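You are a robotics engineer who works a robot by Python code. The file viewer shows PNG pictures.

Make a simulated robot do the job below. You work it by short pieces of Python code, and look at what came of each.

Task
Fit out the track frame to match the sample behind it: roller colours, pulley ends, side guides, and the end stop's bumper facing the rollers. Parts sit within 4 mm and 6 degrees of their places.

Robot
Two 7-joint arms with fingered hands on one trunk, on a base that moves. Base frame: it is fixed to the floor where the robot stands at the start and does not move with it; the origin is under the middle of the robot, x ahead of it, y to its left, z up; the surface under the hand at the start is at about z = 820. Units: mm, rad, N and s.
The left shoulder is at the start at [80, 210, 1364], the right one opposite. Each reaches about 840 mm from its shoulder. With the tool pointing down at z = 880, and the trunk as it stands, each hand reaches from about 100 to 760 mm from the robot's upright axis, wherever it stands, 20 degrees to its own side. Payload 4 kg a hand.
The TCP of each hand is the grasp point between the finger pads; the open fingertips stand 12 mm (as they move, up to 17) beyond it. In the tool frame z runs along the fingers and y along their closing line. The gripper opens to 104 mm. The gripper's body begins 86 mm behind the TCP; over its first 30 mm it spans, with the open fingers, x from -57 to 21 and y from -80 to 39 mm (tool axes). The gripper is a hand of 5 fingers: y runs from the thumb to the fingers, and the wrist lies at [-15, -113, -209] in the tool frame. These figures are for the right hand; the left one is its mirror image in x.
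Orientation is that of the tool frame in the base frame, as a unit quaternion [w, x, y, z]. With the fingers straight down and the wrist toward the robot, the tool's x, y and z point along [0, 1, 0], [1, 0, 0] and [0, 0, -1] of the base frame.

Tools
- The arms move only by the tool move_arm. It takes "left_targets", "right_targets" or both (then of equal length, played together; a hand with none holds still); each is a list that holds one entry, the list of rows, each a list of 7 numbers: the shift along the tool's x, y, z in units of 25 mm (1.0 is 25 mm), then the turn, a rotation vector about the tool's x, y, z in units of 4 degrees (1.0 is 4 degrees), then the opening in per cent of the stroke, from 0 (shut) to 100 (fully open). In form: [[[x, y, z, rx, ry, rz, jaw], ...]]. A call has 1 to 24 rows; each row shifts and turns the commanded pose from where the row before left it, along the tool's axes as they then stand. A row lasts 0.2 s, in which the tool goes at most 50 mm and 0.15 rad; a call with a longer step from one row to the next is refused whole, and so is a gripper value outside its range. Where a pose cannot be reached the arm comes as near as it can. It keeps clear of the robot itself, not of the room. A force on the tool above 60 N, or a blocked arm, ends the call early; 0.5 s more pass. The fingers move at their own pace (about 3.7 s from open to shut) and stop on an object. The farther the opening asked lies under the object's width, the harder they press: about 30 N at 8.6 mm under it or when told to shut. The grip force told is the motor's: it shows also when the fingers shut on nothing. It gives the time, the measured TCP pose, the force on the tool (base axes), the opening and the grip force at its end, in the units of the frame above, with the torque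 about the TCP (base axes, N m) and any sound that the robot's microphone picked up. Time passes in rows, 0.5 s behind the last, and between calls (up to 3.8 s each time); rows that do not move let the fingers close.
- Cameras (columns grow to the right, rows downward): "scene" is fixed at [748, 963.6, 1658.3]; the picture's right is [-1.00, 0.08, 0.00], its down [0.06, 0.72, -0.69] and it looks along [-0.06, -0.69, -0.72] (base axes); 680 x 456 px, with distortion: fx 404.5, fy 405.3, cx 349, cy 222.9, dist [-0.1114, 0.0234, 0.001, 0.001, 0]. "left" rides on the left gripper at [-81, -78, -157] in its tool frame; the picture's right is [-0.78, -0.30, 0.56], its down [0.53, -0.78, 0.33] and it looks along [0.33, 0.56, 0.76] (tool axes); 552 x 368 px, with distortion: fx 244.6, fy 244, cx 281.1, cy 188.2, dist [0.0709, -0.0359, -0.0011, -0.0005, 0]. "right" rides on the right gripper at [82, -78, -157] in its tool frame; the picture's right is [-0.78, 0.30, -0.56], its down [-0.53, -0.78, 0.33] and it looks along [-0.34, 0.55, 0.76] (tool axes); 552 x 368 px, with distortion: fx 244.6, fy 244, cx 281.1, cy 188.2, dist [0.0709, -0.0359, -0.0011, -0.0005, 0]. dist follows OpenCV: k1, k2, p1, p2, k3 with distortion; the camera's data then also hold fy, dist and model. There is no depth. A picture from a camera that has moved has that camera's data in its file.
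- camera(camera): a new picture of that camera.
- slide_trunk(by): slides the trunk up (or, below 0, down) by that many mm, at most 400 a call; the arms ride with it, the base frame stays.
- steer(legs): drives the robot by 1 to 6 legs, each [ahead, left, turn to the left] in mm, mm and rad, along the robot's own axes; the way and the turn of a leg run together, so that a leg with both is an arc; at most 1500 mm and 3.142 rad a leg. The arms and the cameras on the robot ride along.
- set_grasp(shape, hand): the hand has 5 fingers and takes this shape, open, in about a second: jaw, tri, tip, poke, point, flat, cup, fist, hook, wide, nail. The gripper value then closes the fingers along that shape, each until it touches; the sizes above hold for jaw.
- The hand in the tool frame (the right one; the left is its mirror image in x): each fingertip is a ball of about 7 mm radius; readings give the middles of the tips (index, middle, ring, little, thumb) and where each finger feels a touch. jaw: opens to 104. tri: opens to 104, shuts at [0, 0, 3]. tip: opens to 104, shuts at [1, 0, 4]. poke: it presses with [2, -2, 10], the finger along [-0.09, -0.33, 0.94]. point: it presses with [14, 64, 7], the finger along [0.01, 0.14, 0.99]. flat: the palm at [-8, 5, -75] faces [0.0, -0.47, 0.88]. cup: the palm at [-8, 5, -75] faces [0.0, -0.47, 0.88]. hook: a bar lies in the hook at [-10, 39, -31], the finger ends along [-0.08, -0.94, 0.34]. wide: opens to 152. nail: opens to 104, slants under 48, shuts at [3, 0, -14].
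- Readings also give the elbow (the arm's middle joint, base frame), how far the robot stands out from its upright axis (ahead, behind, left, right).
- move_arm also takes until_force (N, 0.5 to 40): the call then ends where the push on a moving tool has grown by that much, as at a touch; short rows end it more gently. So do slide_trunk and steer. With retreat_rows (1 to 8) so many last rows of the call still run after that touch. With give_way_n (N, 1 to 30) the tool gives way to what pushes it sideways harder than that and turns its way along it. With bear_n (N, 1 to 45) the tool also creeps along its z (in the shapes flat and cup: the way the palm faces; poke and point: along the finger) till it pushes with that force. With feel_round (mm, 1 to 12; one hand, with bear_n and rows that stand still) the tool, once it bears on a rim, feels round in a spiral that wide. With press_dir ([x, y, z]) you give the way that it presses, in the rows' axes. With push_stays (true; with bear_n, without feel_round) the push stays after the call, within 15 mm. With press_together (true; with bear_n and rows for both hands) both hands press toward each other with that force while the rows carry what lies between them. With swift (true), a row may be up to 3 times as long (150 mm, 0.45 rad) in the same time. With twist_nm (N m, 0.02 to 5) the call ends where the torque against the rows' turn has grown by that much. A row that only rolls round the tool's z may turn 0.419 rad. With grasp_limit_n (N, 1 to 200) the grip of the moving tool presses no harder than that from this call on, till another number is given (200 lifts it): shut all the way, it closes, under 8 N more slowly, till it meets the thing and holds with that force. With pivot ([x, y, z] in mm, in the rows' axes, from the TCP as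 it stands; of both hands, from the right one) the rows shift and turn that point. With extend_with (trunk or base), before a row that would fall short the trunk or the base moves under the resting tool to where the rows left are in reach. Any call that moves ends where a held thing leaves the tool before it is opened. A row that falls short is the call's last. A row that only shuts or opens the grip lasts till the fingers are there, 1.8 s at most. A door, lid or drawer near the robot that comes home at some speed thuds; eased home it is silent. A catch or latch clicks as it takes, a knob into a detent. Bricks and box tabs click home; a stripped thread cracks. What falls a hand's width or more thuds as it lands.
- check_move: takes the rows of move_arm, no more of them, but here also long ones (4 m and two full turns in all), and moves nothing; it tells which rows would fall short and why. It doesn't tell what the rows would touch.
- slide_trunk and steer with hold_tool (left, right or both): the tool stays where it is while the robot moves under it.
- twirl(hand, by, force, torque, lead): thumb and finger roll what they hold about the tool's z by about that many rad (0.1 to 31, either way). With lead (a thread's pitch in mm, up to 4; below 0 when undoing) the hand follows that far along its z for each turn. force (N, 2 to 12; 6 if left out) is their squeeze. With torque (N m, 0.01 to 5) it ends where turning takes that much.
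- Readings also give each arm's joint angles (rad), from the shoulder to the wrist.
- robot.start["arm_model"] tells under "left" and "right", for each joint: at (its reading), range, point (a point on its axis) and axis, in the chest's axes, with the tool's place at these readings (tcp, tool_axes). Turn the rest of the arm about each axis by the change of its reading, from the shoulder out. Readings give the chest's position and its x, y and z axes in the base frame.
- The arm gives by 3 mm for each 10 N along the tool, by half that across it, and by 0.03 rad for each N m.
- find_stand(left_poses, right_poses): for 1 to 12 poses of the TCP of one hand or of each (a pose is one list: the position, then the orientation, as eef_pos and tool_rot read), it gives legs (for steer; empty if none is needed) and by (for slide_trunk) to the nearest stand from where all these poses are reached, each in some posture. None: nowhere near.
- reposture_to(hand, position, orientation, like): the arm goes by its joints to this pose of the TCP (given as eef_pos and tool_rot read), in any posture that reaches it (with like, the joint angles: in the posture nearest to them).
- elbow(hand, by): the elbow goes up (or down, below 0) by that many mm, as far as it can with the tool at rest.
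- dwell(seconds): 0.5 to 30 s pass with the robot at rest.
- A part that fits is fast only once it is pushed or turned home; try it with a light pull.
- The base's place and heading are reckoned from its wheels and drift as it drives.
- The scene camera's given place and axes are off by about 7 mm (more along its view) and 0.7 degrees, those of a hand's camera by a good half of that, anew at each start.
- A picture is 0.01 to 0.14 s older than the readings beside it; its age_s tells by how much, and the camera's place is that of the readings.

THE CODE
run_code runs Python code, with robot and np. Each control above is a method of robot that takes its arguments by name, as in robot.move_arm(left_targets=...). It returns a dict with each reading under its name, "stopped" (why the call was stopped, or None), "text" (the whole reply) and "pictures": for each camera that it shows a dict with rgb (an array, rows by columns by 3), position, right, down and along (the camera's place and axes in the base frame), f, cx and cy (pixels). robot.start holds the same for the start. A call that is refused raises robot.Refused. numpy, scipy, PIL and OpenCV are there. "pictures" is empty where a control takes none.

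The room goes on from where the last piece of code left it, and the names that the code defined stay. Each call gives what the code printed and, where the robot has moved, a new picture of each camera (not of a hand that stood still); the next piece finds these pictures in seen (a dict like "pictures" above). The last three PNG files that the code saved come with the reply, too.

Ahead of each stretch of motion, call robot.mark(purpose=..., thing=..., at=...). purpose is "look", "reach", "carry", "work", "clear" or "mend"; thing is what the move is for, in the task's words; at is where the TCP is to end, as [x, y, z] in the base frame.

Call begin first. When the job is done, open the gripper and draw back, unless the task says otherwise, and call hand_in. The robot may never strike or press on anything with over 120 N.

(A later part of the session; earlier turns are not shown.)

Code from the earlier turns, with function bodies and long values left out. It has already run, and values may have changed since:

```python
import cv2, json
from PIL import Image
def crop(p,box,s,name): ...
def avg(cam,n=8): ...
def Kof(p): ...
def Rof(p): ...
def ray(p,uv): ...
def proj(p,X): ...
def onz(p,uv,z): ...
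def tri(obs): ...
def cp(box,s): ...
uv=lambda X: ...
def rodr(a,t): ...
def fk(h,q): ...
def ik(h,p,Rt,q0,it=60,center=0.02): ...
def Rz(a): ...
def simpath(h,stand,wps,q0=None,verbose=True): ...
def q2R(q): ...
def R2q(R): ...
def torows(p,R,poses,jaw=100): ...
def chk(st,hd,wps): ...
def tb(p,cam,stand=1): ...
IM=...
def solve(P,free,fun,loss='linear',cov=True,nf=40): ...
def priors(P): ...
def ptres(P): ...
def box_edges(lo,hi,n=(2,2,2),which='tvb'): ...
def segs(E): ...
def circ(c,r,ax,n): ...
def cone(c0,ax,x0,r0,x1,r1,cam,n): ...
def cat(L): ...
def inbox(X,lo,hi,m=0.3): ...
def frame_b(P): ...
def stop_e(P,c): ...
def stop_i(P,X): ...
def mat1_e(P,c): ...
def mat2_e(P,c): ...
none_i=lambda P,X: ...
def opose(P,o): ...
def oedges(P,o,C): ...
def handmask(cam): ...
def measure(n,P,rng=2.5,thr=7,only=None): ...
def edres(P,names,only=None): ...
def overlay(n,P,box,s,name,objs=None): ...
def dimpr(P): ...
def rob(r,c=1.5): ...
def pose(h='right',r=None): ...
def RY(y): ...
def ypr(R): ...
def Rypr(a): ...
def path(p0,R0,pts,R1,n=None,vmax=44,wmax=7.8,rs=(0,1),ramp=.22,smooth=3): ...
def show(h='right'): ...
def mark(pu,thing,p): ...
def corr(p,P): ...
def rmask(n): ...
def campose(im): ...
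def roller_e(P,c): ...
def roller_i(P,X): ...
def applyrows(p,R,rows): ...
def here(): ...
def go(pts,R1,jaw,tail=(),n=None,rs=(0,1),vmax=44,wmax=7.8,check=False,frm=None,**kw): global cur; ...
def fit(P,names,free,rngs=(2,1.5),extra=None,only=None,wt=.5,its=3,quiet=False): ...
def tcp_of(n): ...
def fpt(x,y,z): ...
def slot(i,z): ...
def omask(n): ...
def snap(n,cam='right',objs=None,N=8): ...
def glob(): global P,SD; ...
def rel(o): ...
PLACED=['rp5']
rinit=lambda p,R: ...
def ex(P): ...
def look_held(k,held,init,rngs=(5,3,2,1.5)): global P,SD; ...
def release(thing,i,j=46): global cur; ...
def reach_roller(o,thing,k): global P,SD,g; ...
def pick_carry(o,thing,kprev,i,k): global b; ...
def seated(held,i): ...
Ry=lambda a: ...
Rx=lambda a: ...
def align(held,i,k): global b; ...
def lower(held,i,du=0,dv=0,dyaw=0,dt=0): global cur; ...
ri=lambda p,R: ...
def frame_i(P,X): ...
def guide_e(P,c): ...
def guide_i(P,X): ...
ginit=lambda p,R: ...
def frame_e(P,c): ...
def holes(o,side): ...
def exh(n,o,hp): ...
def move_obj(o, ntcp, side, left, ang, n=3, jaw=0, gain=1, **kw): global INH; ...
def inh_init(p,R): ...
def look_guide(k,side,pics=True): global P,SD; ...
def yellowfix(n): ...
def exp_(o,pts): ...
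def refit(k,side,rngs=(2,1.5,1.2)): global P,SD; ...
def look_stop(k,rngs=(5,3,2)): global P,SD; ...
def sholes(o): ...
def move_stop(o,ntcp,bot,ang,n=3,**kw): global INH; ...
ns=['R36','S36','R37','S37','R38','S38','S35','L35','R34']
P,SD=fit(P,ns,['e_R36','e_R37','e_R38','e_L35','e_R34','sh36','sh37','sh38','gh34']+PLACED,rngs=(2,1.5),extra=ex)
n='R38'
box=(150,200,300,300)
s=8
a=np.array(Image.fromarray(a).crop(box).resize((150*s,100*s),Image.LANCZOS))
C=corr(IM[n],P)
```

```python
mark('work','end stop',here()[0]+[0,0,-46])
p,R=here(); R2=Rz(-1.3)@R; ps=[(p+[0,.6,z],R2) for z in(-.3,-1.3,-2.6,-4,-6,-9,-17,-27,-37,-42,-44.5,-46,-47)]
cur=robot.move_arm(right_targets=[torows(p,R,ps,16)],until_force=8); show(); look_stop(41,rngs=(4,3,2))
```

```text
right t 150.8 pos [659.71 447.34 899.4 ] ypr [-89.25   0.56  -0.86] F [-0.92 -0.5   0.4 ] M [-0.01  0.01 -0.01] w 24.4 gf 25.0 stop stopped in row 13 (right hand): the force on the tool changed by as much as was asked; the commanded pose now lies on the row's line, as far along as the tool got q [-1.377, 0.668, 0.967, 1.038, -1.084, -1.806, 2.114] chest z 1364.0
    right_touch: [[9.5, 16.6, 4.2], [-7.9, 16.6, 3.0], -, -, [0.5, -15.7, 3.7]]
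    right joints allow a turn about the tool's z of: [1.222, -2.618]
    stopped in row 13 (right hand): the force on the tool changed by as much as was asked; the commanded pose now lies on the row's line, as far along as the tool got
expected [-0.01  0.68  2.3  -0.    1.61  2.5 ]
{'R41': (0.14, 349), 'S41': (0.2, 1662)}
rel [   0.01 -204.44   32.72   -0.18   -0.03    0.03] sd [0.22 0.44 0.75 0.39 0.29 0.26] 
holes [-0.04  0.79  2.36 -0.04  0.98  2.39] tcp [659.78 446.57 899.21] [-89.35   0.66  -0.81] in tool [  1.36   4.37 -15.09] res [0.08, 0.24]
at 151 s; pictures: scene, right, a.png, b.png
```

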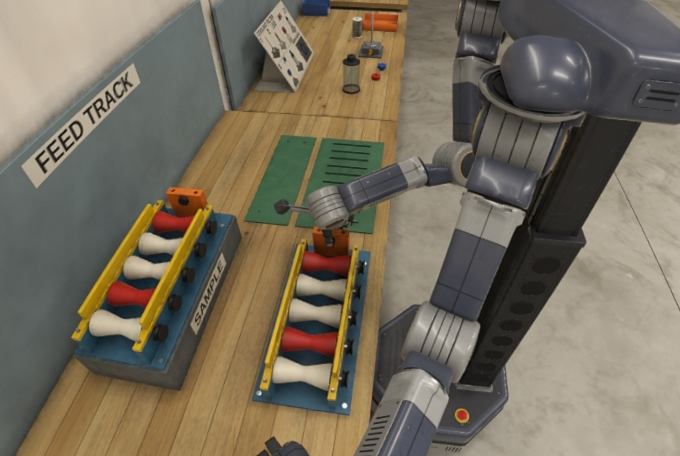

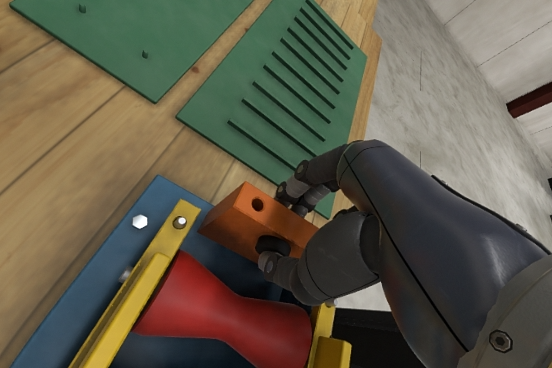

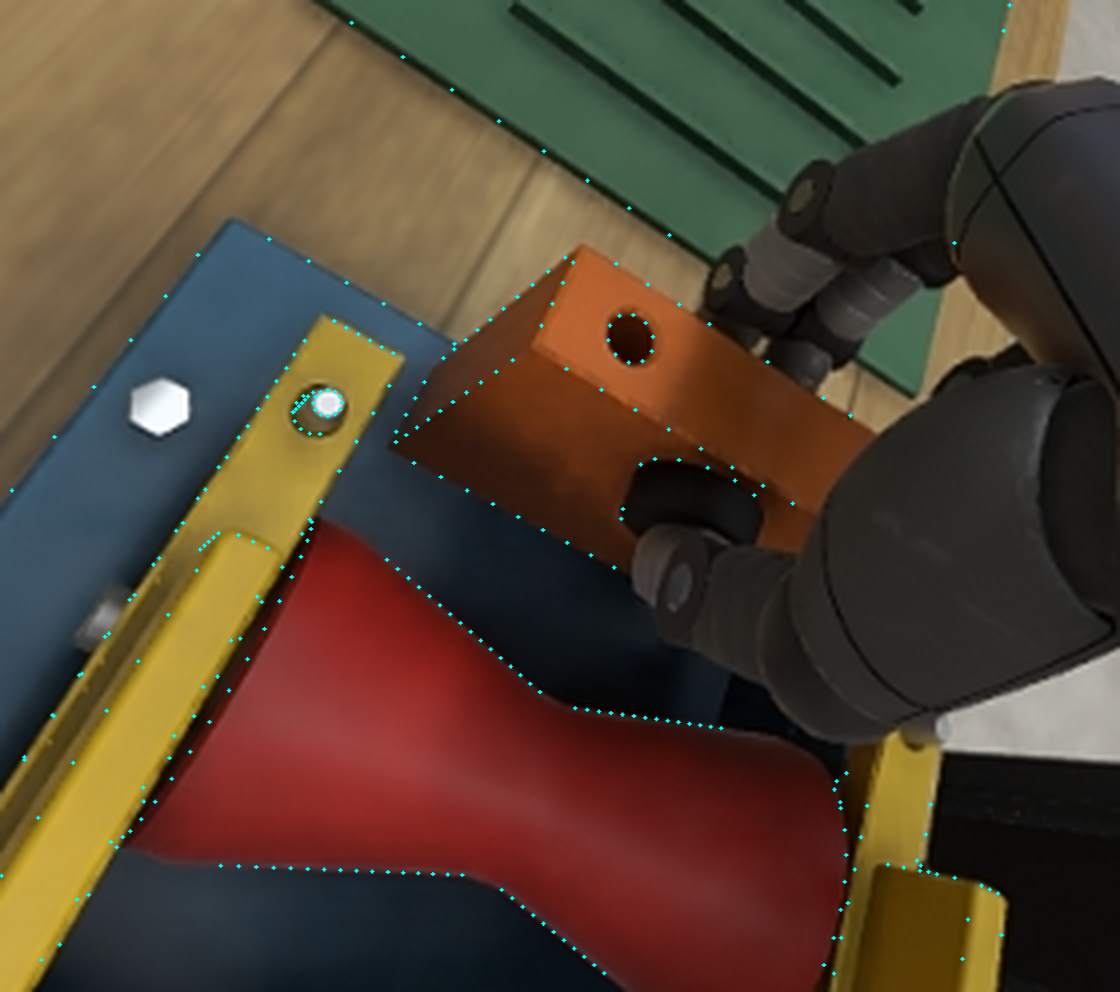

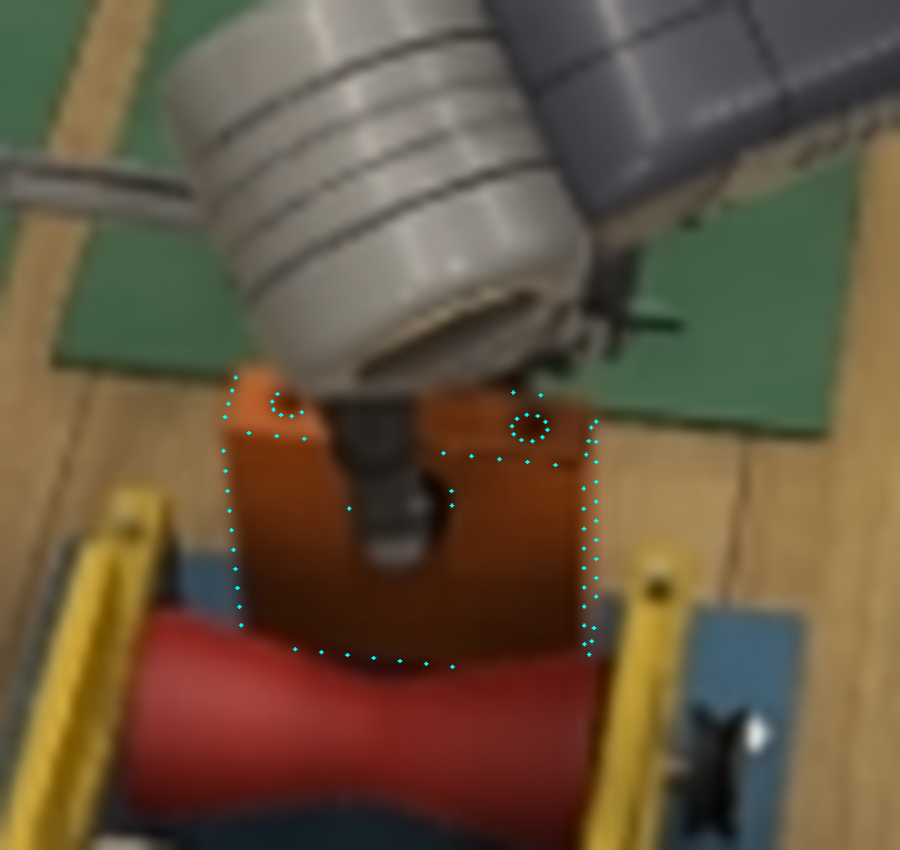

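```python
end=np.array([650,230,1030.]); mark('clear','end stop',end)
cur=robot.move_arm(right_targets=[[[0,0,0,0,0,0,46]]]); show()
p,R=here()
if go([p+[0,0,55],end],RY(-15),lambda n:[46]*3+[100]*(n-3),rs=(.17,1),check=True):
    P['sp']=P['sh41'].copy(); PLACED.append('sp')
    snap('S42','scene',objs=['f']+PLACED); snap('L42','left',objs=['f']+PLACED); snap('R42',objs=['f','m','n']+PLACED); IM['R42']['mask']|=handmask('right')
    P,SD=fit(P,['L42','R42'],['e_L42','e_R42'],rngs=(4,2))
    P,SD=fit(P,['S42','L42','R42'],['e_L42','e_R42']+PLACED,rngs=(3,2,1.5),extra=lambda P:np.array([P[o][4]/.1 for o in PLACED if o[0]=='r']+[(P[o][1]-slot(int(o[2]),0)[1])/1.5 for o in PLACED if o[0]=='r']+[(rel_(P,'sp')[1]+205.3)/1]) if (rel_:=lambda P,o:Rz(-P['f'][2])@(P[o][:3]-opose(P,'f')[0])) else 0)
    for o in PLACED: print(o,rel(o))
    crop(IM['S42'],(60,170,400,425),4,'a.png')
```

```text
right t 152.3 pos [659.63 447.73 899.4 ] ypr [-89.25   0.56  -0.86] F [-0.07 -0.63 -0.5 ] M [ 0.02  0.   -0.02] w 48.8 gf 0.0 stop None q [-1.381, 0.665, 0.969, 1.04, -1.082, -1.806, 2.114] chest z 1364.1
    left_mean force: [0.17, -0.04, -0.09]
    right_mean force: [0.4, -0.1, 0.43]
    right joints allow a turn about the tool's z of: [1.222, -2.618]
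right t 155.6 pos [ 648.65  230.5  1030.2 ] ypr [-15.48  -0.08  -0.08] F [-0.47 -0.2   0.3 ] M [-0.03 -0.02  0.03] w 95.8 gf 0.0 stop None q [-1.354, -0.459, 0.967, 2.295, -0.077, -1.546, 0.789] chest z 1364.7
    right joints allow a turn about the tool's z of: [3.665, -1.92]
   target [ 650.  230. 1030.] [-15.   0.   0.] cam says [ 648.56  230.77 1030.29] [-15.55  -0.04   0.09] rows 13
{'L42': (0.16, 650), 'R42': (0.17, 131)}
{'S42': (0.19, 1661), 'L42': (0.15, 643), 'R42': (0.15, 131)}
rp5 [  0.42 139.59 -14.38  -0.44   0.     0.52]
rp4 [ -0.4   69.57 -14.7    0.64   0.    -0.26]
rp3 [  0.48  -1.15 -15.46   0.02   0.    -0.45]
rp2 [ -0.1  -70.62 -15.44   2.05  -0.    -3.52]
rp1 [  -0.11 -139.61  -13.35    1.75   -0.     -2.28]
gp1 [65.91 -1.08  9.37 -0.04 -0.19  0.47]
gp2 [-65.98  -0.44   9.7   -0.07  -0.12   0.86]
sp [  -0.56 -204.93   32.68   -0.11    0.54   -0.19]
at 171 s; pictures: scene, right, a.png
```

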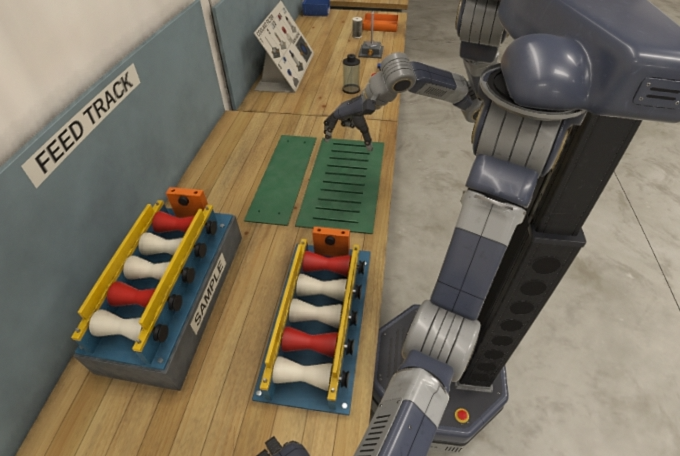

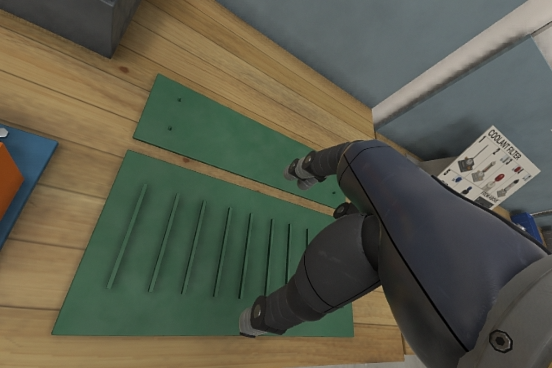

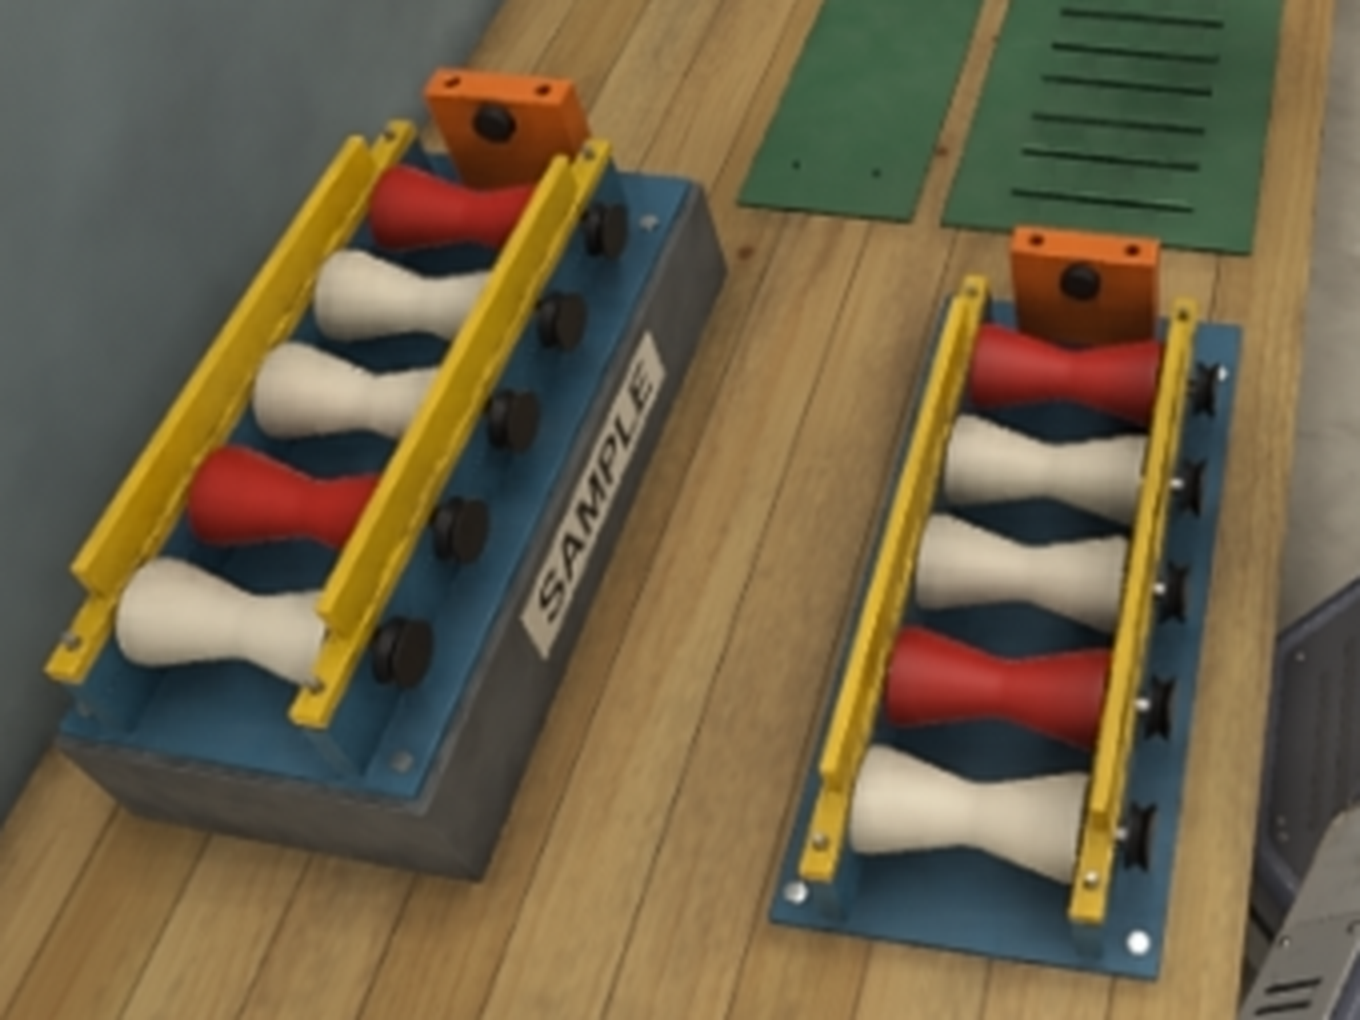

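```python
def shift(a,b,box):
    A,B=[cv2.cvtColor(IM[n]['rgb'],cv2.COLOR_RGB2GRAY)[box[1]:box[3],box[0]:box[2]].astype(np.float32) for n in(a,b)]
    cc,W=cv2.findTransformECC(A,B,np.eye(2,3,dtype=np.float32),cv2.MOTION_EUCLIDEAN,(3,100,1e-6),None,1); return round(cc,3),W[:,2],round(float(np.degrees(W[1,0])),2)
print('roller 1',shift('S35','S42',(302,257,368,278)))
print('roller 2',shift('S35','S42',(295,274,364,302)))
print('rollers 3-5',shift('S35','S42',(265,298,360,400)))
print('sample',shift('S0','S42',(70,185,240,390)))
print('mats',shift('S0','S42',(243,216,378,236)))
print('frame corner',shift('S0','S42',(250,402,356,420)))
```

```text
roller 1 (0.995, array([-0.  ,  0.03], dtype=float32), -0.06)
roller 2 (1.0, array([ 0., -0.], dtype=float32), 0.01)
rollers 3-5 (1.0, array([ 0., -0.], dtype=float32), 0.01)
sample (0.99, array([-0.05, -0.  ], dtype=float32), -0.0)
mats (0.808, array([-0.05,  0.15], dtype=float32), -0.41)
frame corner (0.987, array([-0.05, -0.04], dtype=float32), 0.01)
at 171 s; pictures: none, as the robot has not moved
```

Request:
hand_in()

```text
Handed in.
```

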